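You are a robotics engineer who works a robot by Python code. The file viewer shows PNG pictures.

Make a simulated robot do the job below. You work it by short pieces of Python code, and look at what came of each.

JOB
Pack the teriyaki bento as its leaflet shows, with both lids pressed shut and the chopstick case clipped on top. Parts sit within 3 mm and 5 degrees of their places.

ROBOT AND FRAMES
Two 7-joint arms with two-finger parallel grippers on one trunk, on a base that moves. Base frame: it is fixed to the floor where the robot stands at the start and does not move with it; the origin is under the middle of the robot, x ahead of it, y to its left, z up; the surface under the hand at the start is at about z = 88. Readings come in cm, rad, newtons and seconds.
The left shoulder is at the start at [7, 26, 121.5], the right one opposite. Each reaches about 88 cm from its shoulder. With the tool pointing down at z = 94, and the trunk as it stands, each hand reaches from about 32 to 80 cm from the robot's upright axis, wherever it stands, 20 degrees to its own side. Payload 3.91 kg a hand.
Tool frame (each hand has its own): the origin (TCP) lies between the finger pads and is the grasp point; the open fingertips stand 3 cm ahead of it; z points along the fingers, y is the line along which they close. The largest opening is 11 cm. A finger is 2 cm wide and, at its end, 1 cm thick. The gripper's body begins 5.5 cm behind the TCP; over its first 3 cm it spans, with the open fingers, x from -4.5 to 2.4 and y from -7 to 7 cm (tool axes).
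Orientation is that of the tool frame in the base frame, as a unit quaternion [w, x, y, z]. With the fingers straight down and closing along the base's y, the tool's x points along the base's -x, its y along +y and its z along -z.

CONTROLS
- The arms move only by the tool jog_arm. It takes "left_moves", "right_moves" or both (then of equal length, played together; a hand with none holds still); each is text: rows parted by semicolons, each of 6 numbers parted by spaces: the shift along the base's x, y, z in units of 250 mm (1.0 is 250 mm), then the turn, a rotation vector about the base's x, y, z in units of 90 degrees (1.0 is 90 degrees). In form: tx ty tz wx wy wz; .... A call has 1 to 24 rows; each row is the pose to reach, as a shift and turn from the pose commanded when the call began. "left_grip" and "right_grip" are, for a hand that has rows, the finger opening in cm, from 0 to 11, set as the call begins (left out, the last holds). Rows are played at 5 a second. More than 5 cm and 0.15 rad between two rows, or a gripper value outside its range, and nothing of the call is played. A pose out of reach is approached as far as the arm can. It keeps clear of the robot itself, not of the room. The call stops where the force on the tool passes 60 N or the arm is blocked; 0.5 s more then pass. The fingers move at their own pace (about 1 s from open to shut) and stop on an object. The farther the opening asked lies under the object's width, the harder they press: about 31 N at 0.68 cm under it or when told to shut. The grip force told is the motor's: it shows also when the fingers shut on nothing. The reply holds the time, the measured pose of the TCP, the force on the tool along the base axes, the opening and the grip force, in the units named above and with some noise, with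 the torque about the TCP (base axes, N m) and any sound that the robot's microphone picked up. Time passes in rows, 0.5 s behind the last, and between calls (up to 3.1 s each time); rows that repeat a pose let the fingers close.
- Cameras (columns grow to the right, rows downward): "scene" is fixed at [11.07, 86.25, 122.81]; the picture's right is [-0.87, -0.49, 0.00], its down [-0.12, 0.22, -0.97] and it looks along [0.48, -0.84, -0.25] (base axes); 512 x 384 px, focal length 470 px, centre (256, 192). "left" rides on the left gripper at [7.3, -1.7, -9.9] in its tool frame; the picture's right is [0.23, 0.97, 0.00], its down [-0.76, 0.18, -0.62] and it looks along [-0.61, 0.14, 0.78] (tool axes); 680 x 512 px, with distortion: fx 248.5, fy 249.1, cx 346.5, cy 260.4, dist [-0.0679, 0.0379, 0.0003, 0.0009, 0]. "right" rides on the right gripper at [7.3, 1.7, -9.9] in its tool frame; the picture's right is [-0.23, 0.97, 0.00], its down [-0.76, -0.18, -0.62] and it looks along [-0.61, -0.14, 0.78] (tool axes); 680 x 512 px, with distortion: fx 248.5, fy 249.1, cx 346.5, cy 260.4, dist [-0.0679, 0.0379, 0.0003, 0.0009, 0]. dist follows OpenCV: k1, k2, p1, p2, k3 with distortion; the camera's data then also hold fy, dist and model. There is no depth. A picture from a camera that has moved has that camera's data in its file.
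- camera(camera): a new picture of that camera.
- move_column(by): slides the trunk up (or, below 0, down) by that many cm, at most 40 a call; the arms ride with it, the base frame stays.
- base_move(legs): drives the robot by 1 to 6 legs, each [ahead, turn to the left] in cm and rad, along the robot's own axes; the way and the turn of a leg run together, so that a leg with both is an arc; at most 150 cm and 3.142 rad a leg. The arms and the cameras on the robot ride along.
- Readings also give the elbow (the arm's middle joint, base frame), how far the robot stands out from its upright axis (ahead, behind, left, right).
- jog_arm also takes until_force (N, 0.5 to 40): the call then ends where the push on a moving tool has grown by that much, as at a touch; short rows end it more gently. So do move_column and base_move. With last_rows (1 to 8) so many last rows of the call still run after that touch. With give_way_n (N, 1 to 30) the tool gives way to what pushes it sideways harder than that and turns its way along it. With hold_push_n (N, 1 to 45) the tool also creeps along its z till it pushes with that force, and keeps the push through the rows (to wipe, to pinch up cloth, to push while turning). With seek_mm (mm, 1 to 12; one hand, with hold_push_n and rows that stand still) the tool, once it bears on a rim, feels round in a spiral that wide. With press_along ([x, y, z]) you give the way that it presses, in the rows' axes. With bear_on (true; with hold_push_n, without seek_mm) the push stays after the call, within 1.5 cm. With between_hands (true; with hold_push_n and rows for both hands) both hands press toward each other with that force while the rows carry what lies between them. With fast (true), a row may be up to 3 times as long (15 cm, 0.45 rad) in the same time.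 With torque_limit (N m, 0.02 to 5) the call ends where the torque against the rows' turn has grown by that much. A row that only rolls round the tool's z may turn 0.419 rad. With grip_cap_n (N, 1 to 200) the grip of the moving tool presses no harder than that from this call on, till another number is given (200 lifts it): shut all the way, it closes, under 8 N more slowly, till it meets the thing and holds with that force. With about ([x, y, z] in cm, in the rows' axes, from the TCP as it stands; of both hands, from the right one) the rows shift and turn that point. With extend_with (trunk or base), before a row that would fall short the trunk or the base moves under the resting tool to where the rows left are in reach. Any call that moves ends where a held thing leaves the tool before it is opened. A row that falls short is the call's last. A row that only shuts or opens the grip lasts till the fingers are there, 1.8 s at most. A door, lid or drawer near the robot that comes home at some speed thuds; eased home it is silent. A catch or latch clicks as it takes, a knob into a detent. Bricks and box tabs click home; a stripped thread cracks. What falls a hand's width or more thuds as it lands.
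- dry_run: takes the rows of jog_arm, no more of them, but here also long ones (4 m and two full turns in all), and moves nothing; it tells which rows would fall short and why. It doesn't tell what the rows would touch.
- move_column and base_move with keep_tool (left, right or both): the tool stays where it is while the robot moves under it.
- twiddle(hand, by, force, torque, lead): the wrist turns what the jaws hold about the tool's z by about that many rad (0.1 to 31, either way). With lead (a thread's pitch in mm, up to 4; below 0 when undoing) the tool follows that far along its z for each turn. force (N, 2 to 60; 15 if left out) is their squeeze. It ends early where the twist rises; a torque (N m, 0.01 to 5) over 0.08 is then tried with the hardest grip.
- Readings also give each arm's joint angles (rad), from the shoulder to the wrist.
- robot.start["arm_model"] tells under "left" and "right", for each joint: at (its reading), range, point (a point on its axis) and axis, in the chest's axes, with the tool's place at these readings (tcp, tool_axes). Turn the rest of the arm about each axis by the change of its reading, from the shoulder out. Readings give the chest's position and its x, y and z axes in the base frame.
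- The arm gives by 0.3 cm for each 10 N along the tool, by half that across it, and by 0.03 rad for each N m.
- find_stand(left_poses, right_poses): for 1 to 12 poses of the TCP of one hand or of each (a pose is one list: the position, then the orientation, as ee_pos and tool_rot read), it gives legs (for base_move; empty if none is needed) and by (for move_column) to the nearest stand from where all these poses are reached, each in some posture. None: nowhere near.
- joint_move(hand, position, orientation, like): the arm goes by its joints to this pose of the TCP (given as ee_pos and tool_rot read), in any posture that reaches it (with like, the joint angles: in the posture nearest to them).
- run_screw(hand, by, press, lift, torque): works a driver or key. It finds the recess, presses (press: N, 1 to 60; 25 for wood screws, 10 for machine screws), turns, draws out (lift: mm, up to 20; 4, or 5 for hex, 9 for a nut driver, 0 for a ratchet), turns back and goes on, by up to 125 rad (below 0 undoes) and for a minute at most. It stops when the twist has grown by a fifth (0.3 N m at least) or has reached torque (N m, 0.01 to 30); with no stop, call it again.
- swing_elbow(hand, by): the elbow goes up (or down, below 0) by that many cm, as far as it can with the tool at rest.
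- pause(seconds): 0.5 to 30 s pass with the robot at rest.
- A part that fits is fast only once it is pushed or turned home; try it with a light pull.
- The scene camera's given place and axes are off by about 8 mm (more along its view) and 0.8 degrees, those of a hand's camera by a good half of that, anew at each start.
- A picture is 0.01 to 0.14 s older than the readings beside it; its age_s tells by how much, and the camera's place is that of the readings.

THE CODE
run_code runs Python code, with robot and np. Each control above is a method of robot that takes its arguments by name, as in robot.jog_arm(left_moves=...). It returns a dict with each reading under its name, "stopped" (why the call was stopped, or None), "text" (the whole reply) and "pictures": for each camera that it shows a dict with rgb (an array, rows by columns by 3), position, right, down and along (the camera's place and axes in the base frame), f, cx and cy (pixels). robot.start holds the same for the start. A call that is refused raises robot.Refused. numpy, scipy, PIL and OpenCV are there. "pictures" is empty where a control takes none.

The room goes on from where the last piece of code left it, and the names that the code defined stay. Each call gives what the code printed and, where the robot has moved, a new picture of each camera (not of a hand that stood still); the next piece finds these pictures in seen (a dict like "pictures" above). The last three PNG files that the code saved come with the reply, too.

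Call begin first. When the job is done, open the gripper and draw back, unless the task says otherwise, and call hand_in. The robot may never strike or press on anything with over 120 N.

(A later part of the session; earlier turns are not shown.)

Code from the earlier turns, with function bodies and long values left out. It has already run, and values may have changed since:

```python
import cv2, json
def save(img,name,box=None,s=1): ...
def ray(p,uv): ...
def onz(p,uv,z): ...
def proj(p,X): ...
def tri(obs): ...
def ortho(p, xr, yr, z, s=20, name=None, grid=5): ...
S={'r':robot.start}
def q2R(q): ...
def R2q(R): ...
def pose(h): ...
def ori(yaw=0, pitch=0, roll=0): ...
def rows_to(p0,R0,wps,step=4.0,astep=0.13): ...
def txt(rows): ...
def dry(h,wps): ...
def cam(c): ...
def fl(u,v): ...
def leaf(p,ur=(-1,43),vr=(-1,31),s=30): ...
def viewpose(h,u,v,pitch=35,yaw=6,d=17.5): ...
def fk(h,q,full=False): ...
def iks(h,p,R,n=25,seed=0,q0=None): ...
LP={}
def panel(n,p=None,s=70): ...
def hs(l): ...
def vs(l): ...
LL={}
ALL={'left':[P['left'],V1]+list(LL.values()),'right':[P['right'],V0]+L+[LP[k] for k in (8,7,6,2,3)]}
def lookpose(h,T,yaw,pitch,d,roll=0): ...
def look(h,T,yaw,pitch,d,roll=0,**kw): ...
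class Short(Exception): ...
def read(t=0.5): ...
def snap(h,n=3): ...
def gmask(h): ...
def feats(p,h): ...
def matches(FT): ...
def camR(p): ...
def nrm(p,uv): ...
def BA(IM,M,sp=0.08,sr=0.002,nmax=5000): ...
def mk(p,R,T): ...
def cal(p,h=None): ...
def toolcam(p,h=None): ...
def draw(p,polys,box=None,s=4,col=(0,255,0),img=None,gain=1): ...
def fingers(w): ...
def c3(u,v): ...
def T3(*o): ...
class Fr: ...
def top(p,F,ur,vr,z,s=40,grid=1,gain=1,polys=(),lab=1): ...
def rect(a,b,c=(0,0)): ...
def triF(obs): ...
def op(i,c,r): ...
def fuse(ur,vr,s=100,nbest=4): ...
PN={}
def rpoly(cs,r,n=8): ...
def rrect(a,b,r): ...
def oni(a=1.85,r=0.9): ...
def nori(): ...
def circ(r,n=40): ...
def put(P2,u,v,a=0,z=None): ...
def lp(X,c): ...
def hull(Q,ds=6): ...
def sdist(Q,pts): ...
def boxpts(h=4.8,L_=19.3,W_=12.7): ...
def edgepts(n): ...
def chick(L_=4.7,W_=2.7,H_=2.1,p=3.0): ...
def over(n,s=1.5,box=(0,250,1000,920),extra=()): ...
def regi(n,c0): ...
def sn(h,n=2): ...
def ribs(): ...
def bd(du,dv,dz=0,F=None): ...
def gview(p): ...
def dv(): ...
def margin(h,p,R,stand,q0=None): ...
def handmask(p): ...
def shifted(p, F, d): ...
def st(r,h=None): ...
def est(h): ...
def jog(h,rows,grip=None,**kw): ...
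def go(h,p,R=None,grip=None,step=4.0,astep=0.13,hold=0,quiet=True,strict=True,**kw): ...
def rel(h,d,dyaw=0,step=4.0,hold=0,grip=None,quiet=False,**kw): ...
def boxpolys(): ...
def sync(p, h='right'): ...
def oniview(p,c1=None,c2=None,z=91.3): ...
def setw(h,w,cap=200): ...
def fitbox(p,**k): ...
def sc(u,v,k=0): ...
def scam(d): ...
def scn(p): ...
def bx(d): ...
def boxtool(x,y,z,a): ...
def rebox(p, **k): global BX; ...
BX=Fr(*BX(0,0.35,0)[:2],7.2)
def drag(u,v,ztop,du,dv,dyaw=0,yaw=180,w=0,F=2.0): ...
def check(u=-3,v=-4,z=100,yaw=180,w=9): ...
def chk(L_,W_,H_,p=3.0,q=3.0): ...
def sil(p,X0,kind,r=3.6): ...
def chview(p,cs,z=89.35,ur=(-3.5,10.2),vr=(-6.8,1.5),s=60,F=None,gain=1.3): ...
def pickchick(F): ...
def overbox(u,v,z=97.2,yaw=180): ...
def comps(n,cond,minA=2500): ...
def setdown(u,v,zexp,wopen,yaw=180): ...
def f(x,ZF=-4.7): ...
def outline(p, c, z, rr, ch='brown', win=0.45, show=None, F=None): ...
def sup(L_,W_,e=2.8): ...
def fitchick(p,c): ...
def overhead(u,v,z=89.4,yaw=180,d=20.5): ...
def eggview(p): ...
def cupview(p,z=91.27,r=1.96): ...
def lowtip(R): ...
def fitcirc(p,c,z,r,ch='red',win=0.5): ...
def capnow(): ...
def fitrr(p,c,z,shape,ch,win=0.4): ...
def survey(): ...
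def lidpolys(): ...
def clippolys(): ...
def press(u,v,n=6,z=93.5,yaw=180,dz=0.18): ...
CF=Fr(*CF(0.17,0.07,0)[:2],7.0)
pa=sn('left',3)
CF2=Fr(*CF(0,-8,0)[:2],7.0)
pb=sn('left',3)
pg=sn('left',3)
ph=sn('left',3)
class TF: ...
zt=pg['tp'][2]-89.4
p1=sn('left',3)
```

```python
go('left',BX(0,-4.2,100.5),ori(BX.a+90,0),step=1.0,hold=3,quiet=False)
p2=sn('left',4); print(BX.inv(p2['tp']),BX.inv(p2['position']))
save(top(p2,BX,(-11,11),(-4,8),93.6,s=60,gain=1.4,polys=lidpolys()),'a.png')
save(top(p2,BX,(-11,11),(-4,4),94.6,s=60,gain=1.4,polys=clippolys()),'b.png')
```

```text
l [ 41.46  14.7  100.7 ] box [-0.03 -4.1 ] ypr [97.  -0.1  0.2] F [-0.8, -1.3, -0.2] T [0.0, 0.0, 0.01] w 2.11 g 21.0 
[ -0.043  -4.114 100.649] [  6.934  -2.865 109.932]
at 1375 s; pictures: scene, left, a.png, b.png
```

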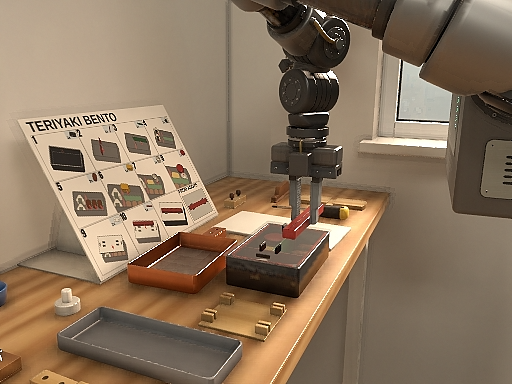

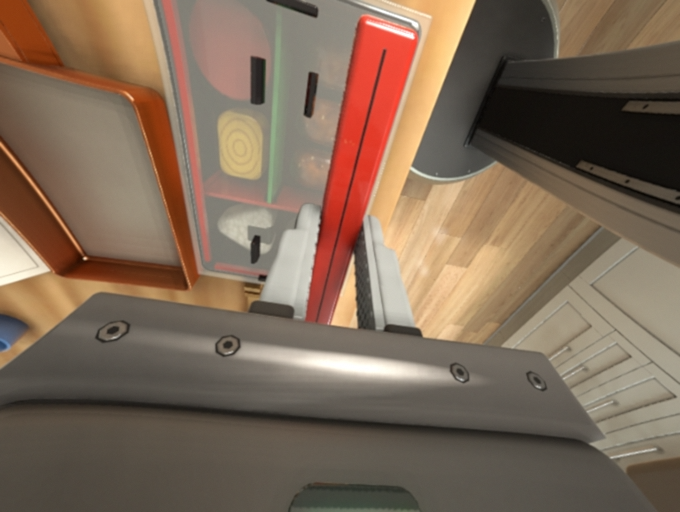

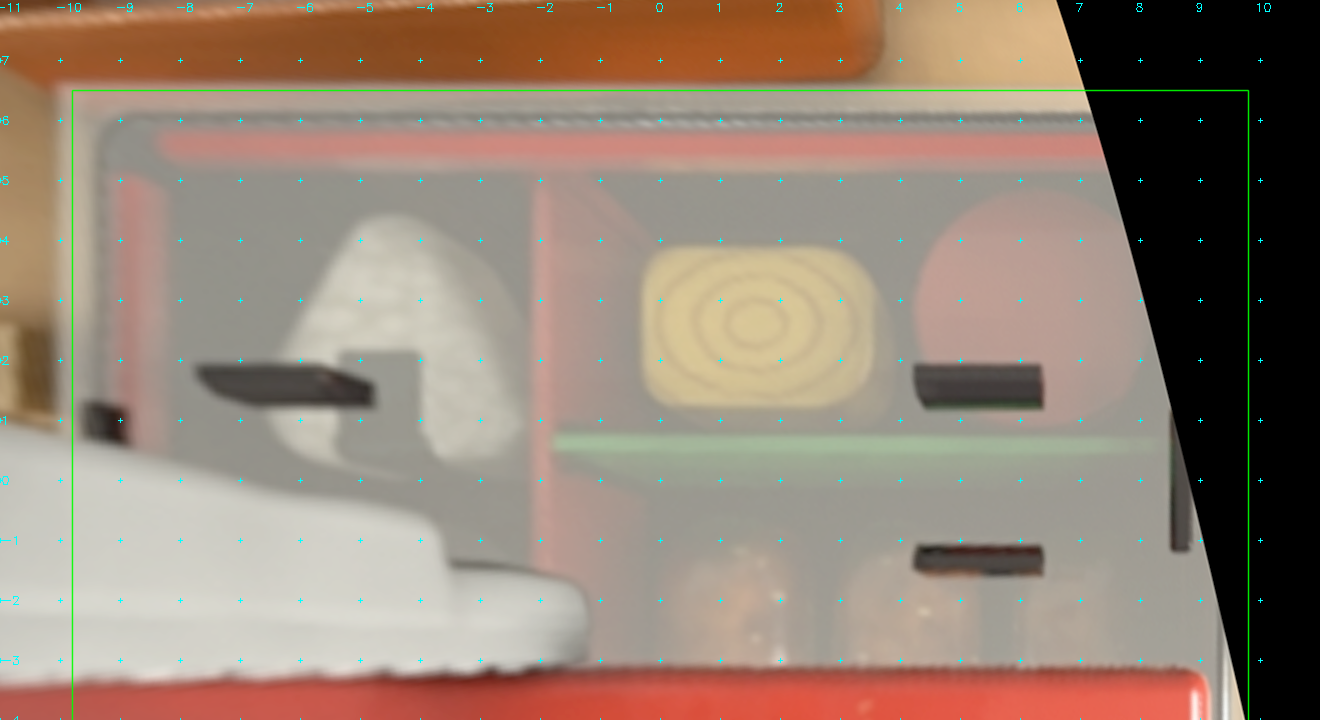

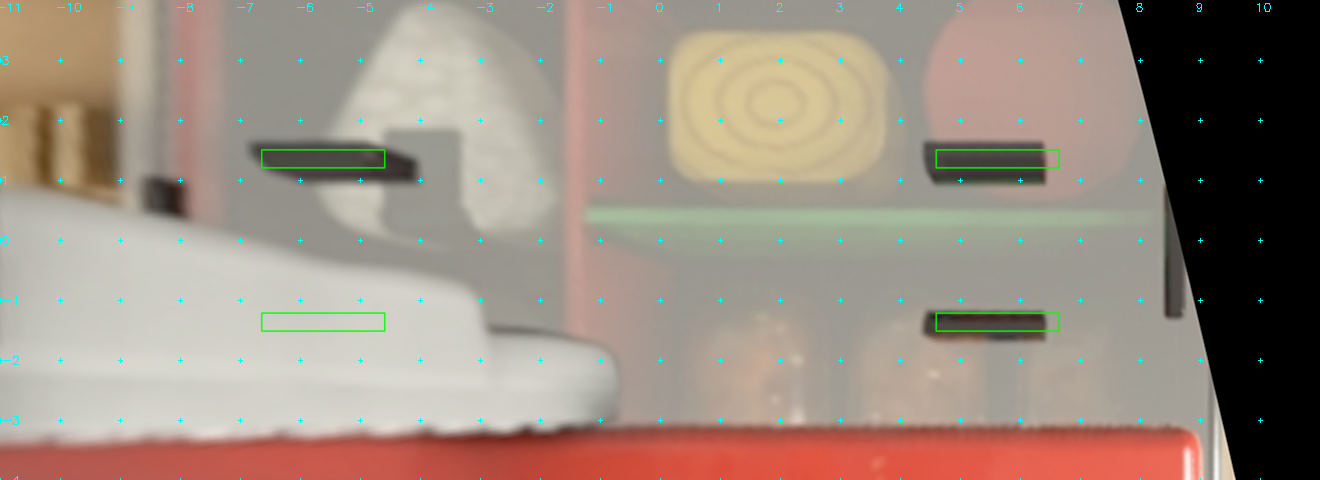

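```python
BXo=BX; o=BX(-0.2,0.03,0); BX=Fr(o[0],o[1],BX.a)
sync(p2,'left')
go('left',BX(0.03,0.02,100.5),ori(BX.a+90,0),step=0.9,hold=1)
go('left',BX(0.03,0.02,98.4),ori(BX.a+90,0),step=0.4,hold=3,quiet=False)
p3=sn('left',4); print(BX.inv(p3['tp']),BX.inv(p3['position']))
ztop=p3['tp'][2]-zt
save(vs([top(p3,BX,(-3,10),(-3,3),94.6,s=90,gain=1.4,polys=clippolys()),top(p3,BX,(-3,10),(-3,3),ztop,s=90,gain=1.4,polys=[rect(17,2.2)])]),'a.png')
s_=cam('scene'); save(s_['rgb'],'b.png',(220,180,340,280),8)
```

```text
l [45.41 15.38 98.35] box [-0.02 -0.13] ypr [97.   0.1 -0.2] F [-1.1, -0.9, -0.5] T [0.02, 0.01, 0.0] w 2.11 g 20.5 
[-0.047 -0.023 98.381] [  6.963   1.152 107.649]
at 1381 s; pictures: scene, left, a.png, b.png
```

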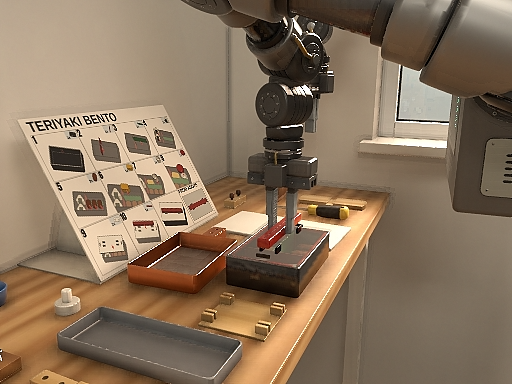

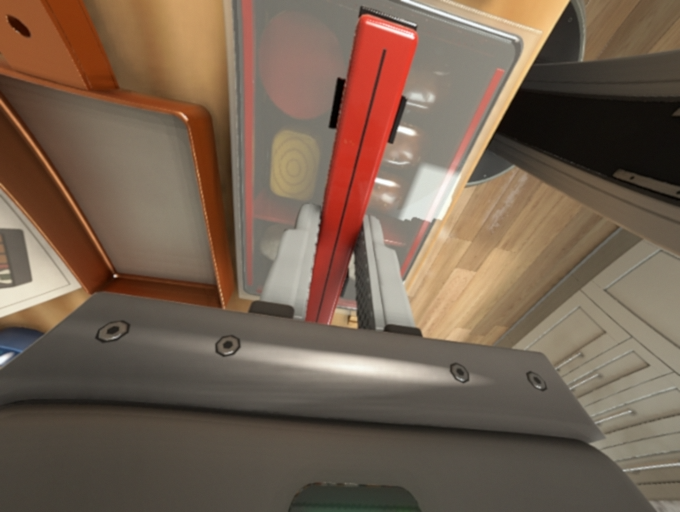

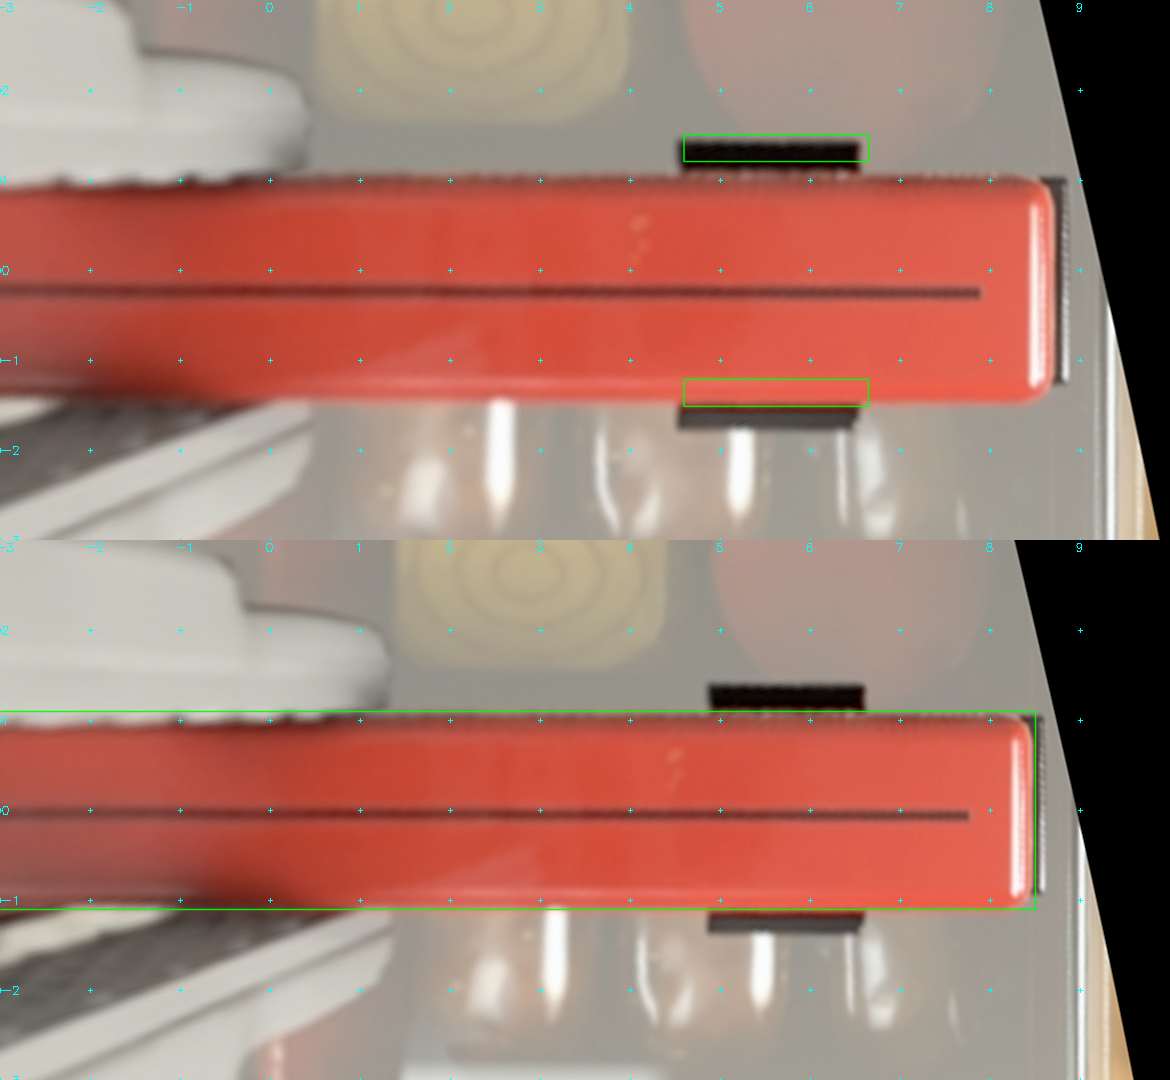

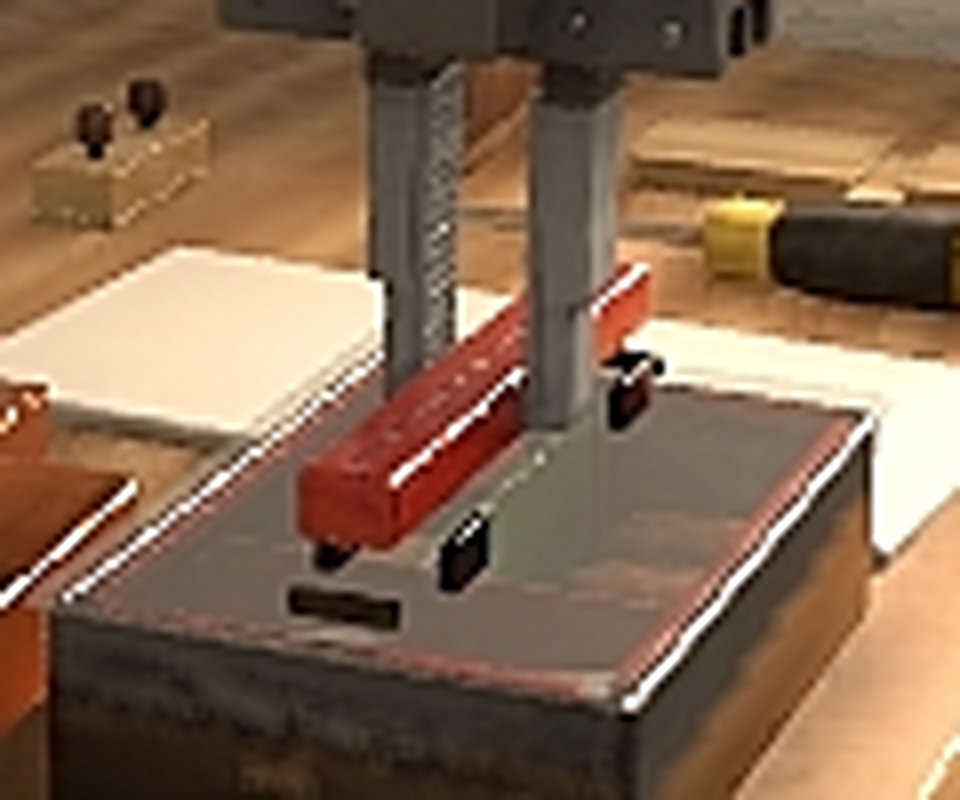

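```python
rel('left',bd(0,-0.11,-0.2,BX),step=0.1,hold=3)
p4=sn('left',3); print(BX.inv(p4['tp']))
r=rel('left',[0,0,-1.4],step=0.06,until_force=3.0)
p5=sn('left',3); print(BX.inv(p5['tp'])); st(read(0.5),'left')
save(vs([top(p,BX,(-3,10),(-2.5,2.5),94.6,s=90,gain=1.4,polys=clippolys()) for p in (p4,p5)]),'a.png')
s_=cam('scene'); save(s_['rgb'],'b.png',(220,180,340,280),8)
```

```text
l [45.45 15.2  98.12] box [ 0.17 -0.11] ypr [97.   0.1 -0.2] F [0.4, -0.6, -0.3] T [0.05, 0.02, 0.02] w 2.11 g 20.2 
[ 0.111 -0.165 98.151]
l [45.45 15.39 96.99] box [-0.02 -0.09] ypr [97. -0.  0.] F [0.1, 0.0, -0.3] T [-0.18, 0.12, 0.05] w 2.11 g 20.5 | STOP stopped in row 23 (left hand): the force on the tool changed by as muc
  >> heard: snap
[ 0.089 -0.143 96.985]
l [45.45 15.39 96.99] box [-0.02 -0.09] ypr [97. -0.  0.] F [0.3, -0.2, 0.4] T [-0.07, 0.04, 0.01] w 2.11 g 20.5
at 1391 s; pictures: scene, left, a.png, b.png
```

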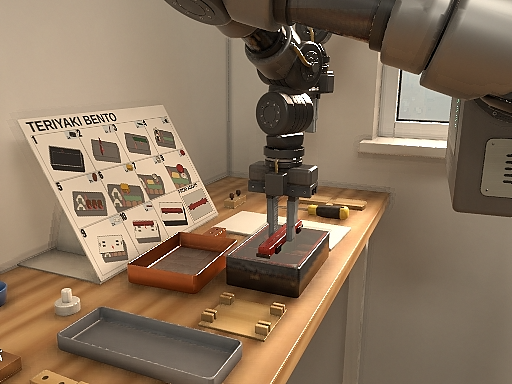

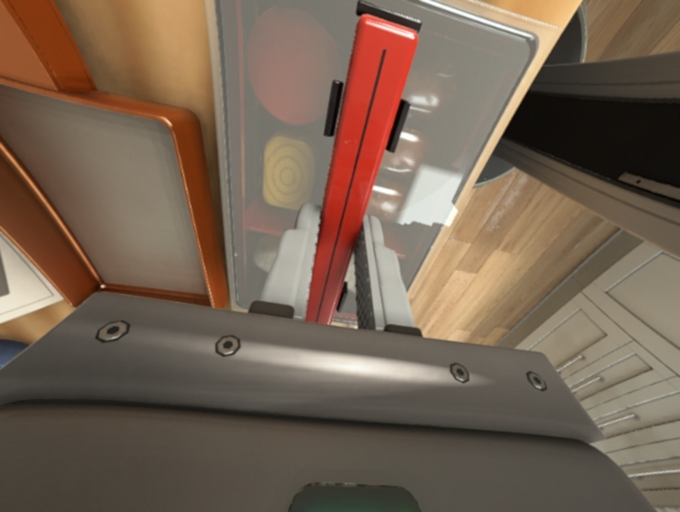

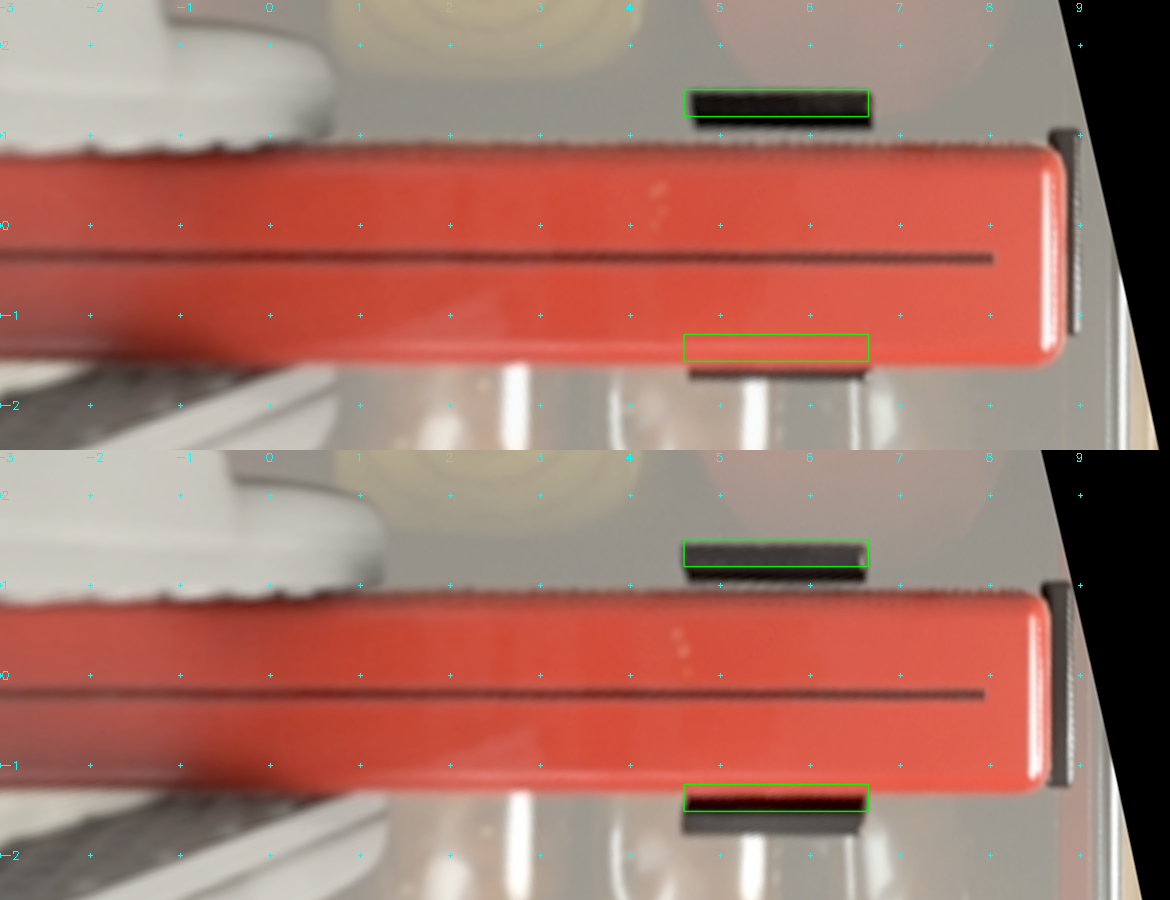

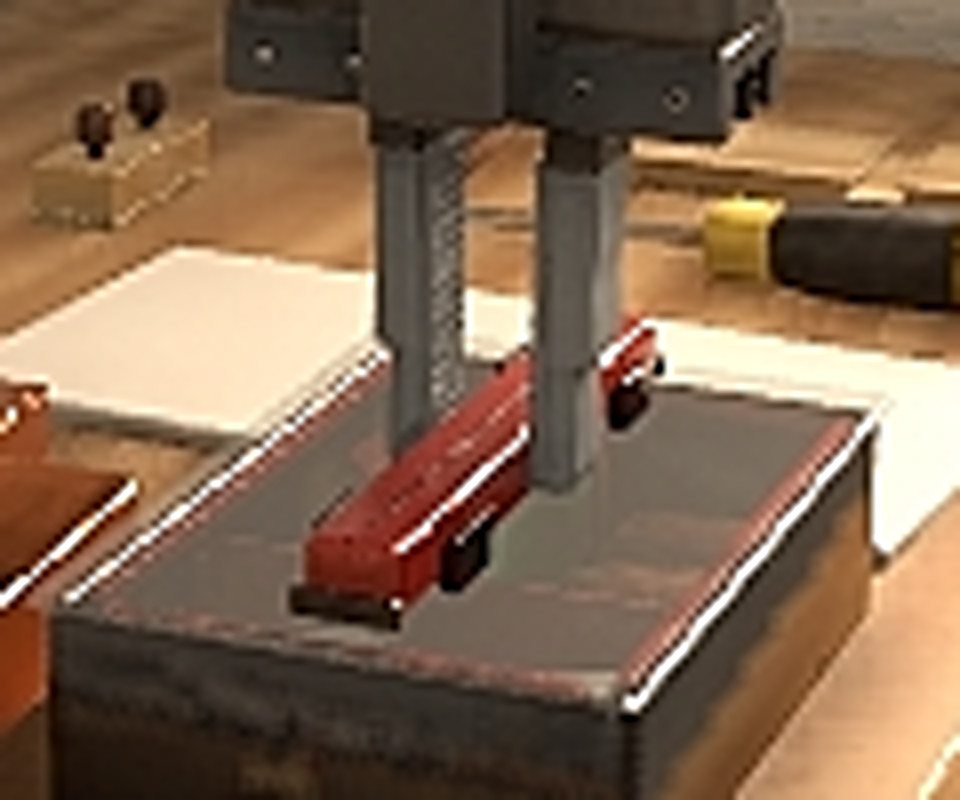

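```python
def fm(t=2.0):
    r=read(t); return r['left_contact_force'], round(r['left_ee_pos'][2],2)
print('rest',fm())
r=rel('left',[0,0,-0.45],step=0.05,hold=2); print('press',fm(1))
r=rel('left',[0,0,0.45],step=0.07,hold=2); print('back',fm())
pA=sn('left',2); sA=cam('scene')
for i in range(3):
    r=rel('left',[0,0,0.15],step=0.03,hold=1); print('pull',i,fm())
pB=sn('left',2); sB=cam('scene')
save(vs([pA['rgb'][0:330,150:600],pB['rgb'][0:330,150:600]]),'a.png',s=2)
save(hs([cv2.resize(s['rgb'][200:310,215:340],None,fx=6,fy=6,interpolation=cv2.INTER_CUBIC) for s in (sA,sB)]),'b.png')
```

```text
rest ([-0.2, 0.6, 0.1], 96.99)
l [45.44 15.39 96.99] box [-0.02 -0.1 ] ypr [97.  -0.1 -0.1] F [1.8, 0.2, 12.0] T [-0.13, 0.1, 0.02] w 2.11 g 20.2 
press ([0.9, -1.2, 10.3], 96.99)
l [45.36 15.25 96.94] box [ 0.11 -0.2 ] ypr [97.   0.1 -0.1] F [0.3, 0.8, -0.1] T [-0.11, 0.04, 0.06] w 2.11 g 20.2 
back ([-0.3, 0.3, 0.0], 96.94)
l [45.38 15.45 96.96] box [-0.09 -0.15] ypr [96.9  0.1 -0.1] F [-0.6, -0.2, -5.4] T [-0.07, 0.0, -0.02] w 2.11 g 20.1 
pull 0 ([-0.8, 0.4, -5.7], 96.96)
l [45.49 15.26 97.05] box [ 0.11 -0.07] ypr [97.   0.1 -0.2] F [0.0, -0.2, -6.2] T [-0.01, -0.01, 0.01] w 2.11 g 20.2 
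pull 1 ([-0.1, 0.4, -5.8], 97.05)
l [45.43 15.34 97.19] box [ 0.02 -0.12] ypr [97.   0.1 -0.2] F [-0.8, -1.3, -6.3] T [0.02, 0.02, 0.0] w 2.11 g 20.2 
pull 2 ([0.6, 0.1, -6.0], 97.18)
at 1412 s; pictures: scene, a.png, b.png
```

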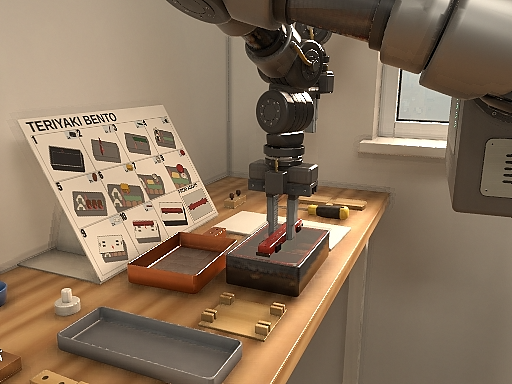

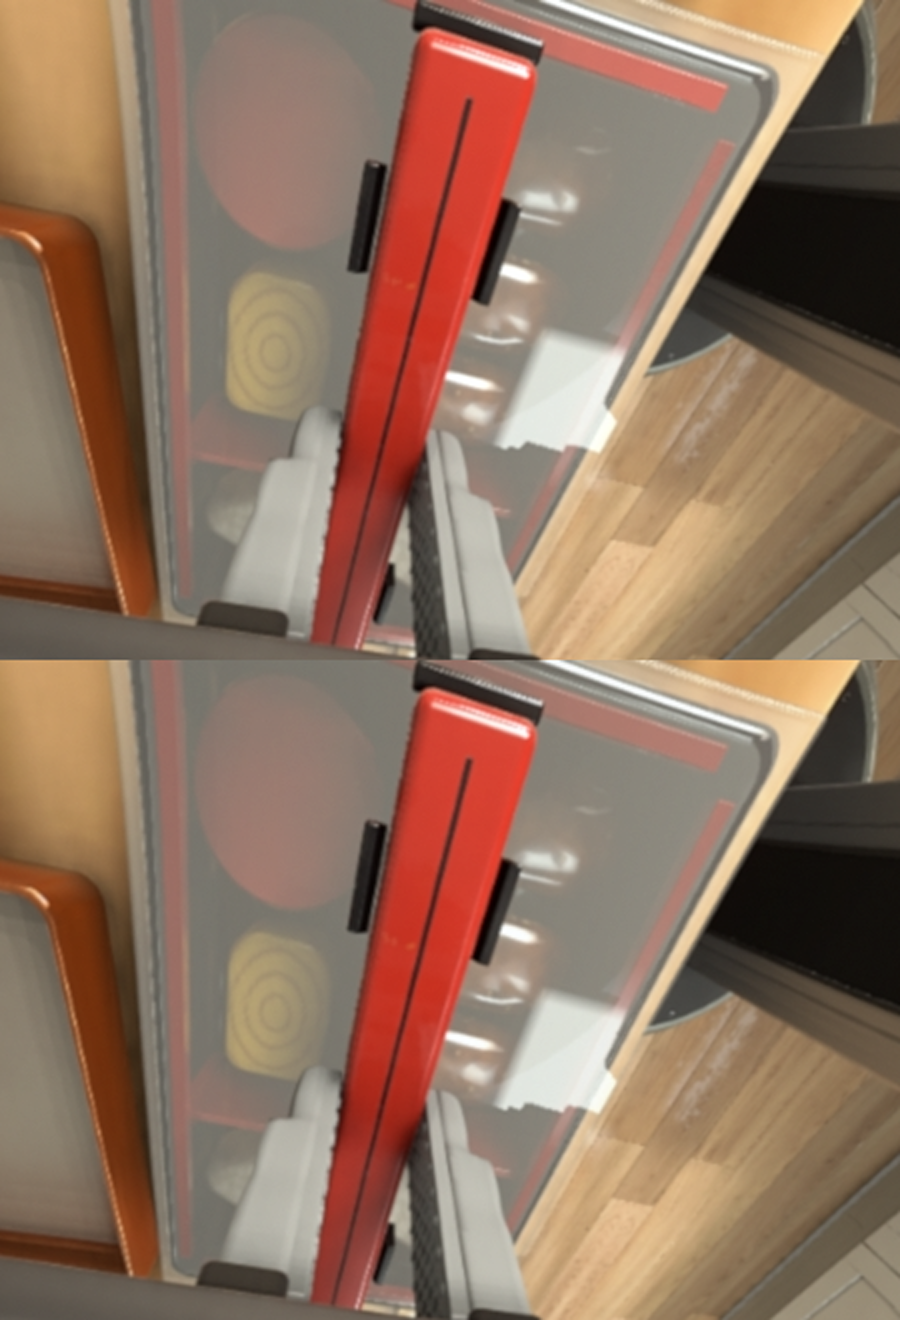

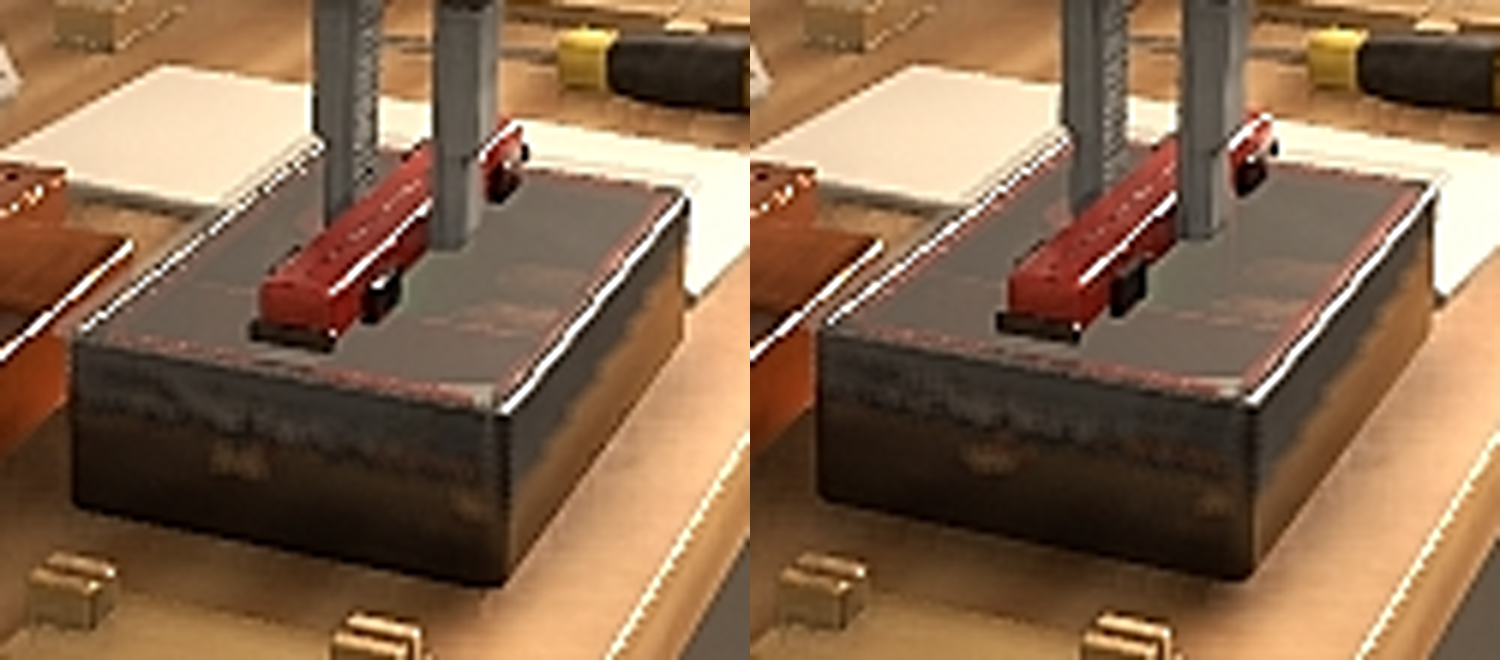

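```python
r=rel('left',[0,0,-0.5],step=0.03,hold=2); print('down',fm())
setw('left',5.0,200); st(S['r'],'left')
r=rel('left',[0,0,1.2],step=0.2,hold=1)
if abs(r['left_contact_force'][2])<2:
    rel('left',[0,0,5],step=1.2,hold=1)
```

```text
l [45.42 15.37 96.95] box [-0.01 -0.12] ypr [97.  -0.1 -0.2] F [-0.9, -0.1, 1.2] T [-0.02, 0.0, 0.01] w 2.11 g 20.3 
down ([-0.4, 0.6, 0.7], 96.95)
l [45.32 15.37 96.95] box [-0.02 -0.22] ypr [97.   0.1 -0.2] F [-0.6, 0.7, -0.9] T [-0.01, -0.02, -0.01] w 4.99 g 0.1 
l [45.22 15.36 98.15] box [-0.02 -0.32] ypr [97.  -0.1 -0.2] F [-0.1, -0.8, -0.7] T [-0.01, -0.01, 0.02] w 4.99 g 0.1 
l [ 45.27  15.27 103.06] box [ 0.07 -0.28] ypr [97.   0.1 -0.2] F [-0.4, -0.1, 0.4] T [0.0, 0.0, 0.0] w 4.99 g 0.0
at 1422 s; pictures: scene, left
```

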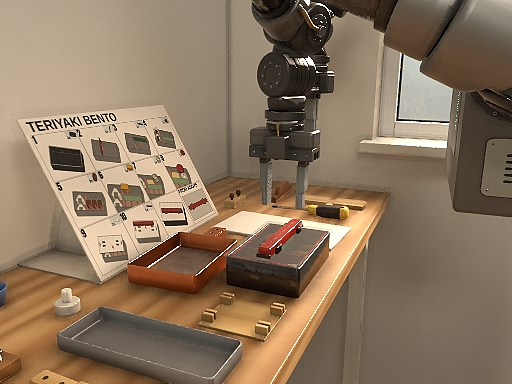

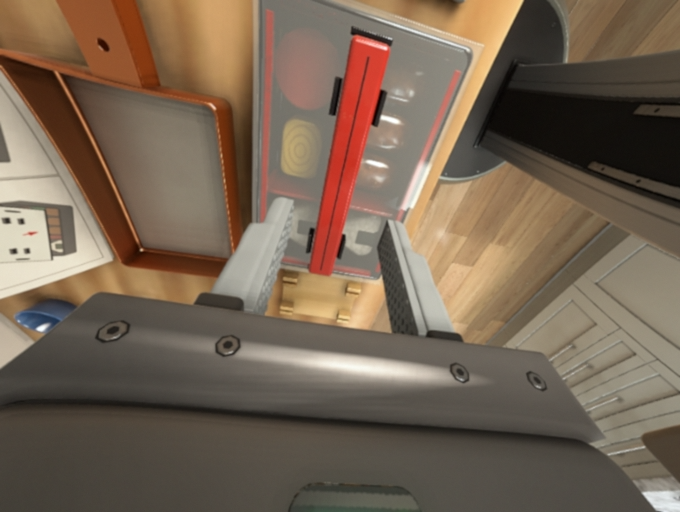

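```python
p_,R=lookpose('left',BX(0,0,93.6),BX.a+180,-23,20); print(p_)
go('left',BX(0,0,104),ori(BX.a+180,0),grip=11,grip_cap_n=200)
go('left',p_,R,hold=3,quiet=False)
pf=sn('left',4); print(BX.inv(pf['position']))
save(top(pf,BX,(-11,11),(-7.5,7.5),95.0,s=50,gain=1.4,polys=[rect(17,2.2)]+clippolys()),'a.png')
save(top(pf,BX,(-11,11),(-7.5,7.5),91.0,s=50,gain=1.4),'b.png')
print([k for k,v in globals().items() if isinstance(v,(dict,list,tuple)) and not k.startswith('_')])
```

```text
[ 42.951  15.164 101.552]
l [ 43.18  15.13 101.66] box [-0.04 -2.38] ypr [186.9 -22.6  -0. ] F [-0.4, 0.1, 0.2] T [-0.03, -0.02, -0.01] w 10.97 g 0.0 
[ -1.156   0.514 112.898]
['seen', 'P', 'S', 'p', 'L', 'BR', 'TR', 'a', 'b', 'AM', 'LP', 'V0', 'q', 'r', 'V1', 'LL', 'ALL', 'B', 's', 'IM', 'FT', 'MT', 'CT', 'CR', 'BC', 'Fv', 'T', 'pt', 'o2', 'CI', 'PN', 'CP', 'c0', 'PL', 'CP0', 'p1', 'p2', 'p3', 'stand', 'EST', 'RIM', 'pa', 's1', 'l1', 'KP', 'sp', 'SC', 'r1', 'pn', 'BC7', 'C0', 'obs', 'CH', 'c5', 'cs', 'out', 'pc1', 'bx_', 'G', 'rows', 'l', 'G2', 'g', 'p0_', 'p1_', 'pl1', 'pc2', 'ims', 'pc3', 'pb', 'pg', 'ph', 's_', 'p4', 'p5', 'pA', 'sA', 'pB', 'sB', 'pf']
at 1429 s; pictures: scene, left, a.png, b.png
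```

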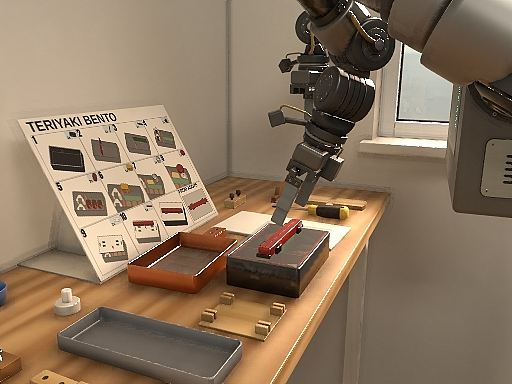

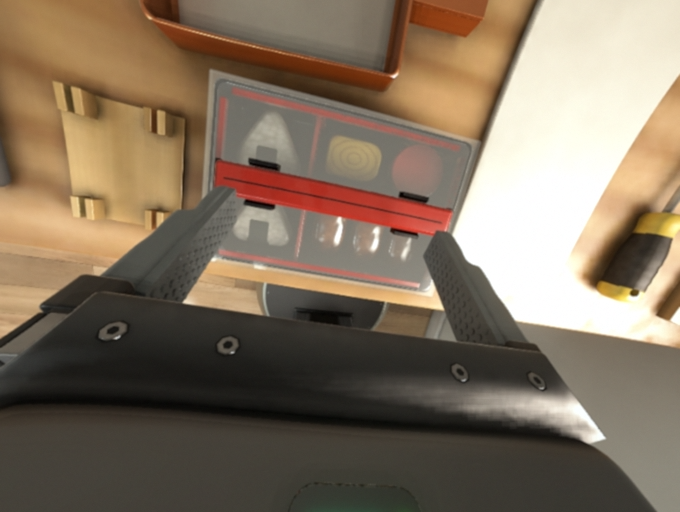

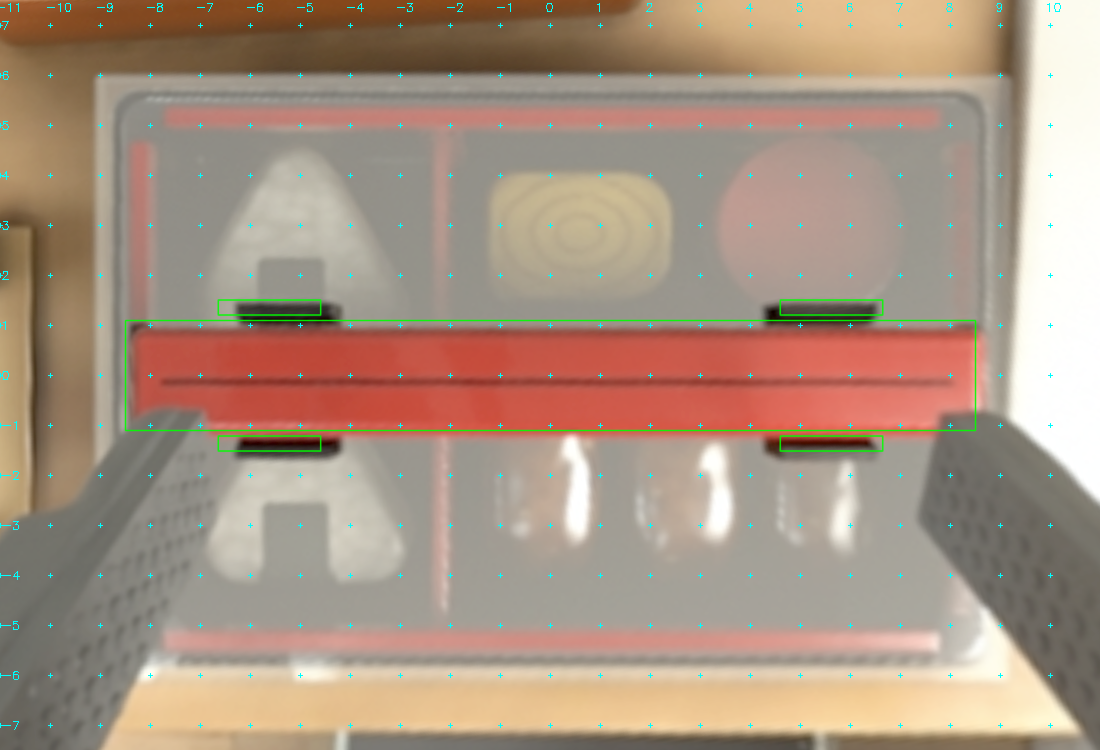

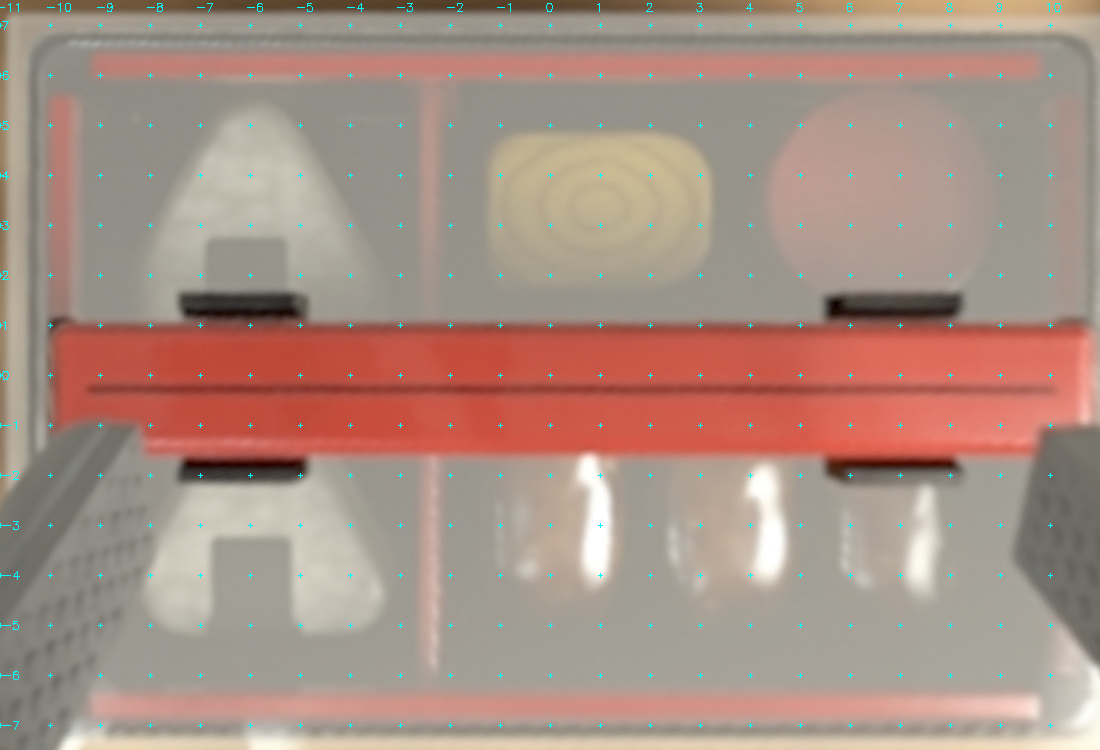

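```python
c=[(i,p) for i,p in enumerate(ALL['right']) if np.linalg.norm(BXo.inv(p['position'])[:2])<3.5 and 105<p['position'][2]<116]
print([(i,np.round(BXo.inv(p['position']),1).tolist(),p['w']) for i,p in c[-10:]], len(ALL['right']))
go('left',[48,20,106],ori(187,0))
p_,R=lookpose('left',(74,17,96),7+180,-60,24); print(p_, margin('left',p_,R,(7.39,3.08,10,122)))
print([ (i,np.round(p['position']).tolist()) for i,p in enumerate(ALL['left'])][:25])
print([ (i,np.round(p['position']).tolist()) for i,p in enumerate(ALL['right'])][:25])
print(LL.keys() if isinstance(LL,dict) else len(LL), type(LP), type(PN))
```

```text
[(51, [3.0, 0.5, 109.2], 9.03), (55, [2.9, -0.6, 108.7], 9.03), (59, [2.9, -0.7, 108.8], 8.96), (64, [1.3, -2.5, 109.7], 10.96), (69, [-0.3, -2.5, 109.6], 11.0), (101, [-0.1, 0.2, 113.3], 10.99), (107, [0.2, -2.4, 109.6], 10.99), (120, [1.7, -1.4, 108.4], 3.14), (121, [1.9, -1.7, 107.2], 3.14), (122, [1.8, -1.7, 106.6], 3.14)] 124
[ 64.795  16.337 103.999] 0.21
[(0, [40.0, 40.0, 129.0]), (1, [51.0, 40.0, 128.0]), (2, [64.0, 32.0, 117.0]), (3, [60.0, 31.0, 110.0]), (4, [61.0, 21.0, 110.0]), (5, [50.0, 24.0, 121.0]), (6, [50.0, 23.0, 121.0]), (7, [50.0, 23.0, 120.0]), (8, [46.0, 18.0, 117.0]), (9, [49.0, 6.0, 115.0]), (10, [49.0, 20.0, 114.0]), (11, [51.0, 33.0, 113.0]), (12, [41.0, 40.0, 114.0]), (13, [41.0, 25.0, 114.0]), (14, [54.0, 26.0, 116.0]), (15, [57.0, 17.0, 119.0]), (16, [62.0, 0.0, 116.0]), (17, [48.0, 33.0, 108.0]), (18, [48.0, 33.0, 111.0]), (19, [50.0, 20.0, 108.0]), (20, [50.0, 21.0, 107.0]), (21, [47.0, 9.0, 111.0]), (22, [41.0, 26.0, 111.0]), (23, [48.0, 39.0, 107.0]), (24, [48.0, 6.0, 109.0])]
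[(0, [38.0, -1.0, 127.0]), (1, [66.0, -22.0, 124.0]), (2, [48.0, 10.0, 112.0]), (3, [52.0, 9.0, 114.0]), (4, [67.0, -3.0, 117.0]), (5, [63.0, -3.0, 110.0]), (6, [62.0, 7.0, 110.0]), (7, [62.0, 16.0, 110.0]), (8, [65.0, 17.0, 117.0]), (9, [66.0, 8.0, 117.0]), (10, [63.0, -7.0, 112.0]), (11, [51.0, -7.0, 112.0]), (12, [48.0, -15.0, 111.0]), (13, [60.0, -15.0, 111.0]), (14, [62.0, 5.0, 111.0]), (15, [50.0, 5.0, 111.0]), (16, [48.0, 14.0, 114.0]), (17, [65.0, -4.0, 106.0]), (18, [45.0, 15.0, 108.0]), (19, [45.0, 14.0, 106.0]), (20, [45.0, 14.0, 103.0]), (21, [41.0, 14.0, 104.0]), (22, [43.0, 16.0, 108.0]), (23, [42.0, 14.0, 102.0]), (24, [43.0, 14.0, 102.0])]
dict_keys([1, 5, 6]) <class 'dict'> <class 'dict'>
at 1430 s; pictures: scene, left
```

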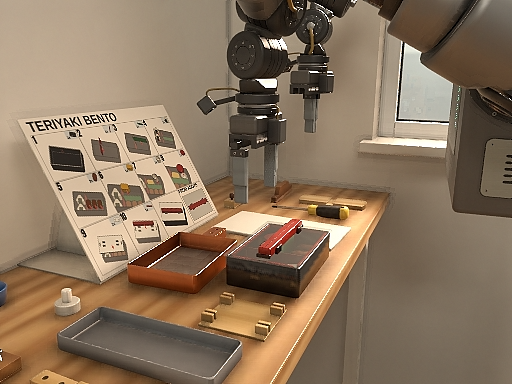

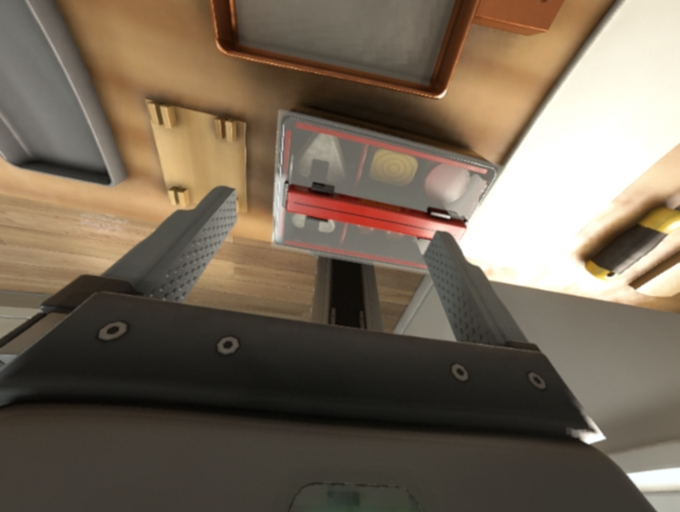

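```python
pe=fitbox(cal(ALL['right'][107]),verbose=False) if False else cal(ALL['right'][107])
Bn=Fr(*BX(0.15,-0.09,0)[:2],BX.a)
save(vs([top(pe,BXo,(-10.5,10.5),(-7,7),91.0,s=45,gain=1.4),top(pf,Bn,(-10.5,10.5),(-7,7),91.0,s=45,gain=1.0)]),'a.png')
save(ALL['right'][5]['rgb'],'b.png',s=2)
save(ALL['right'][17]['rgb'],'c.png',s=2)
```

```text
at 1430 s; pictures: a.png, b.png, c.png
```

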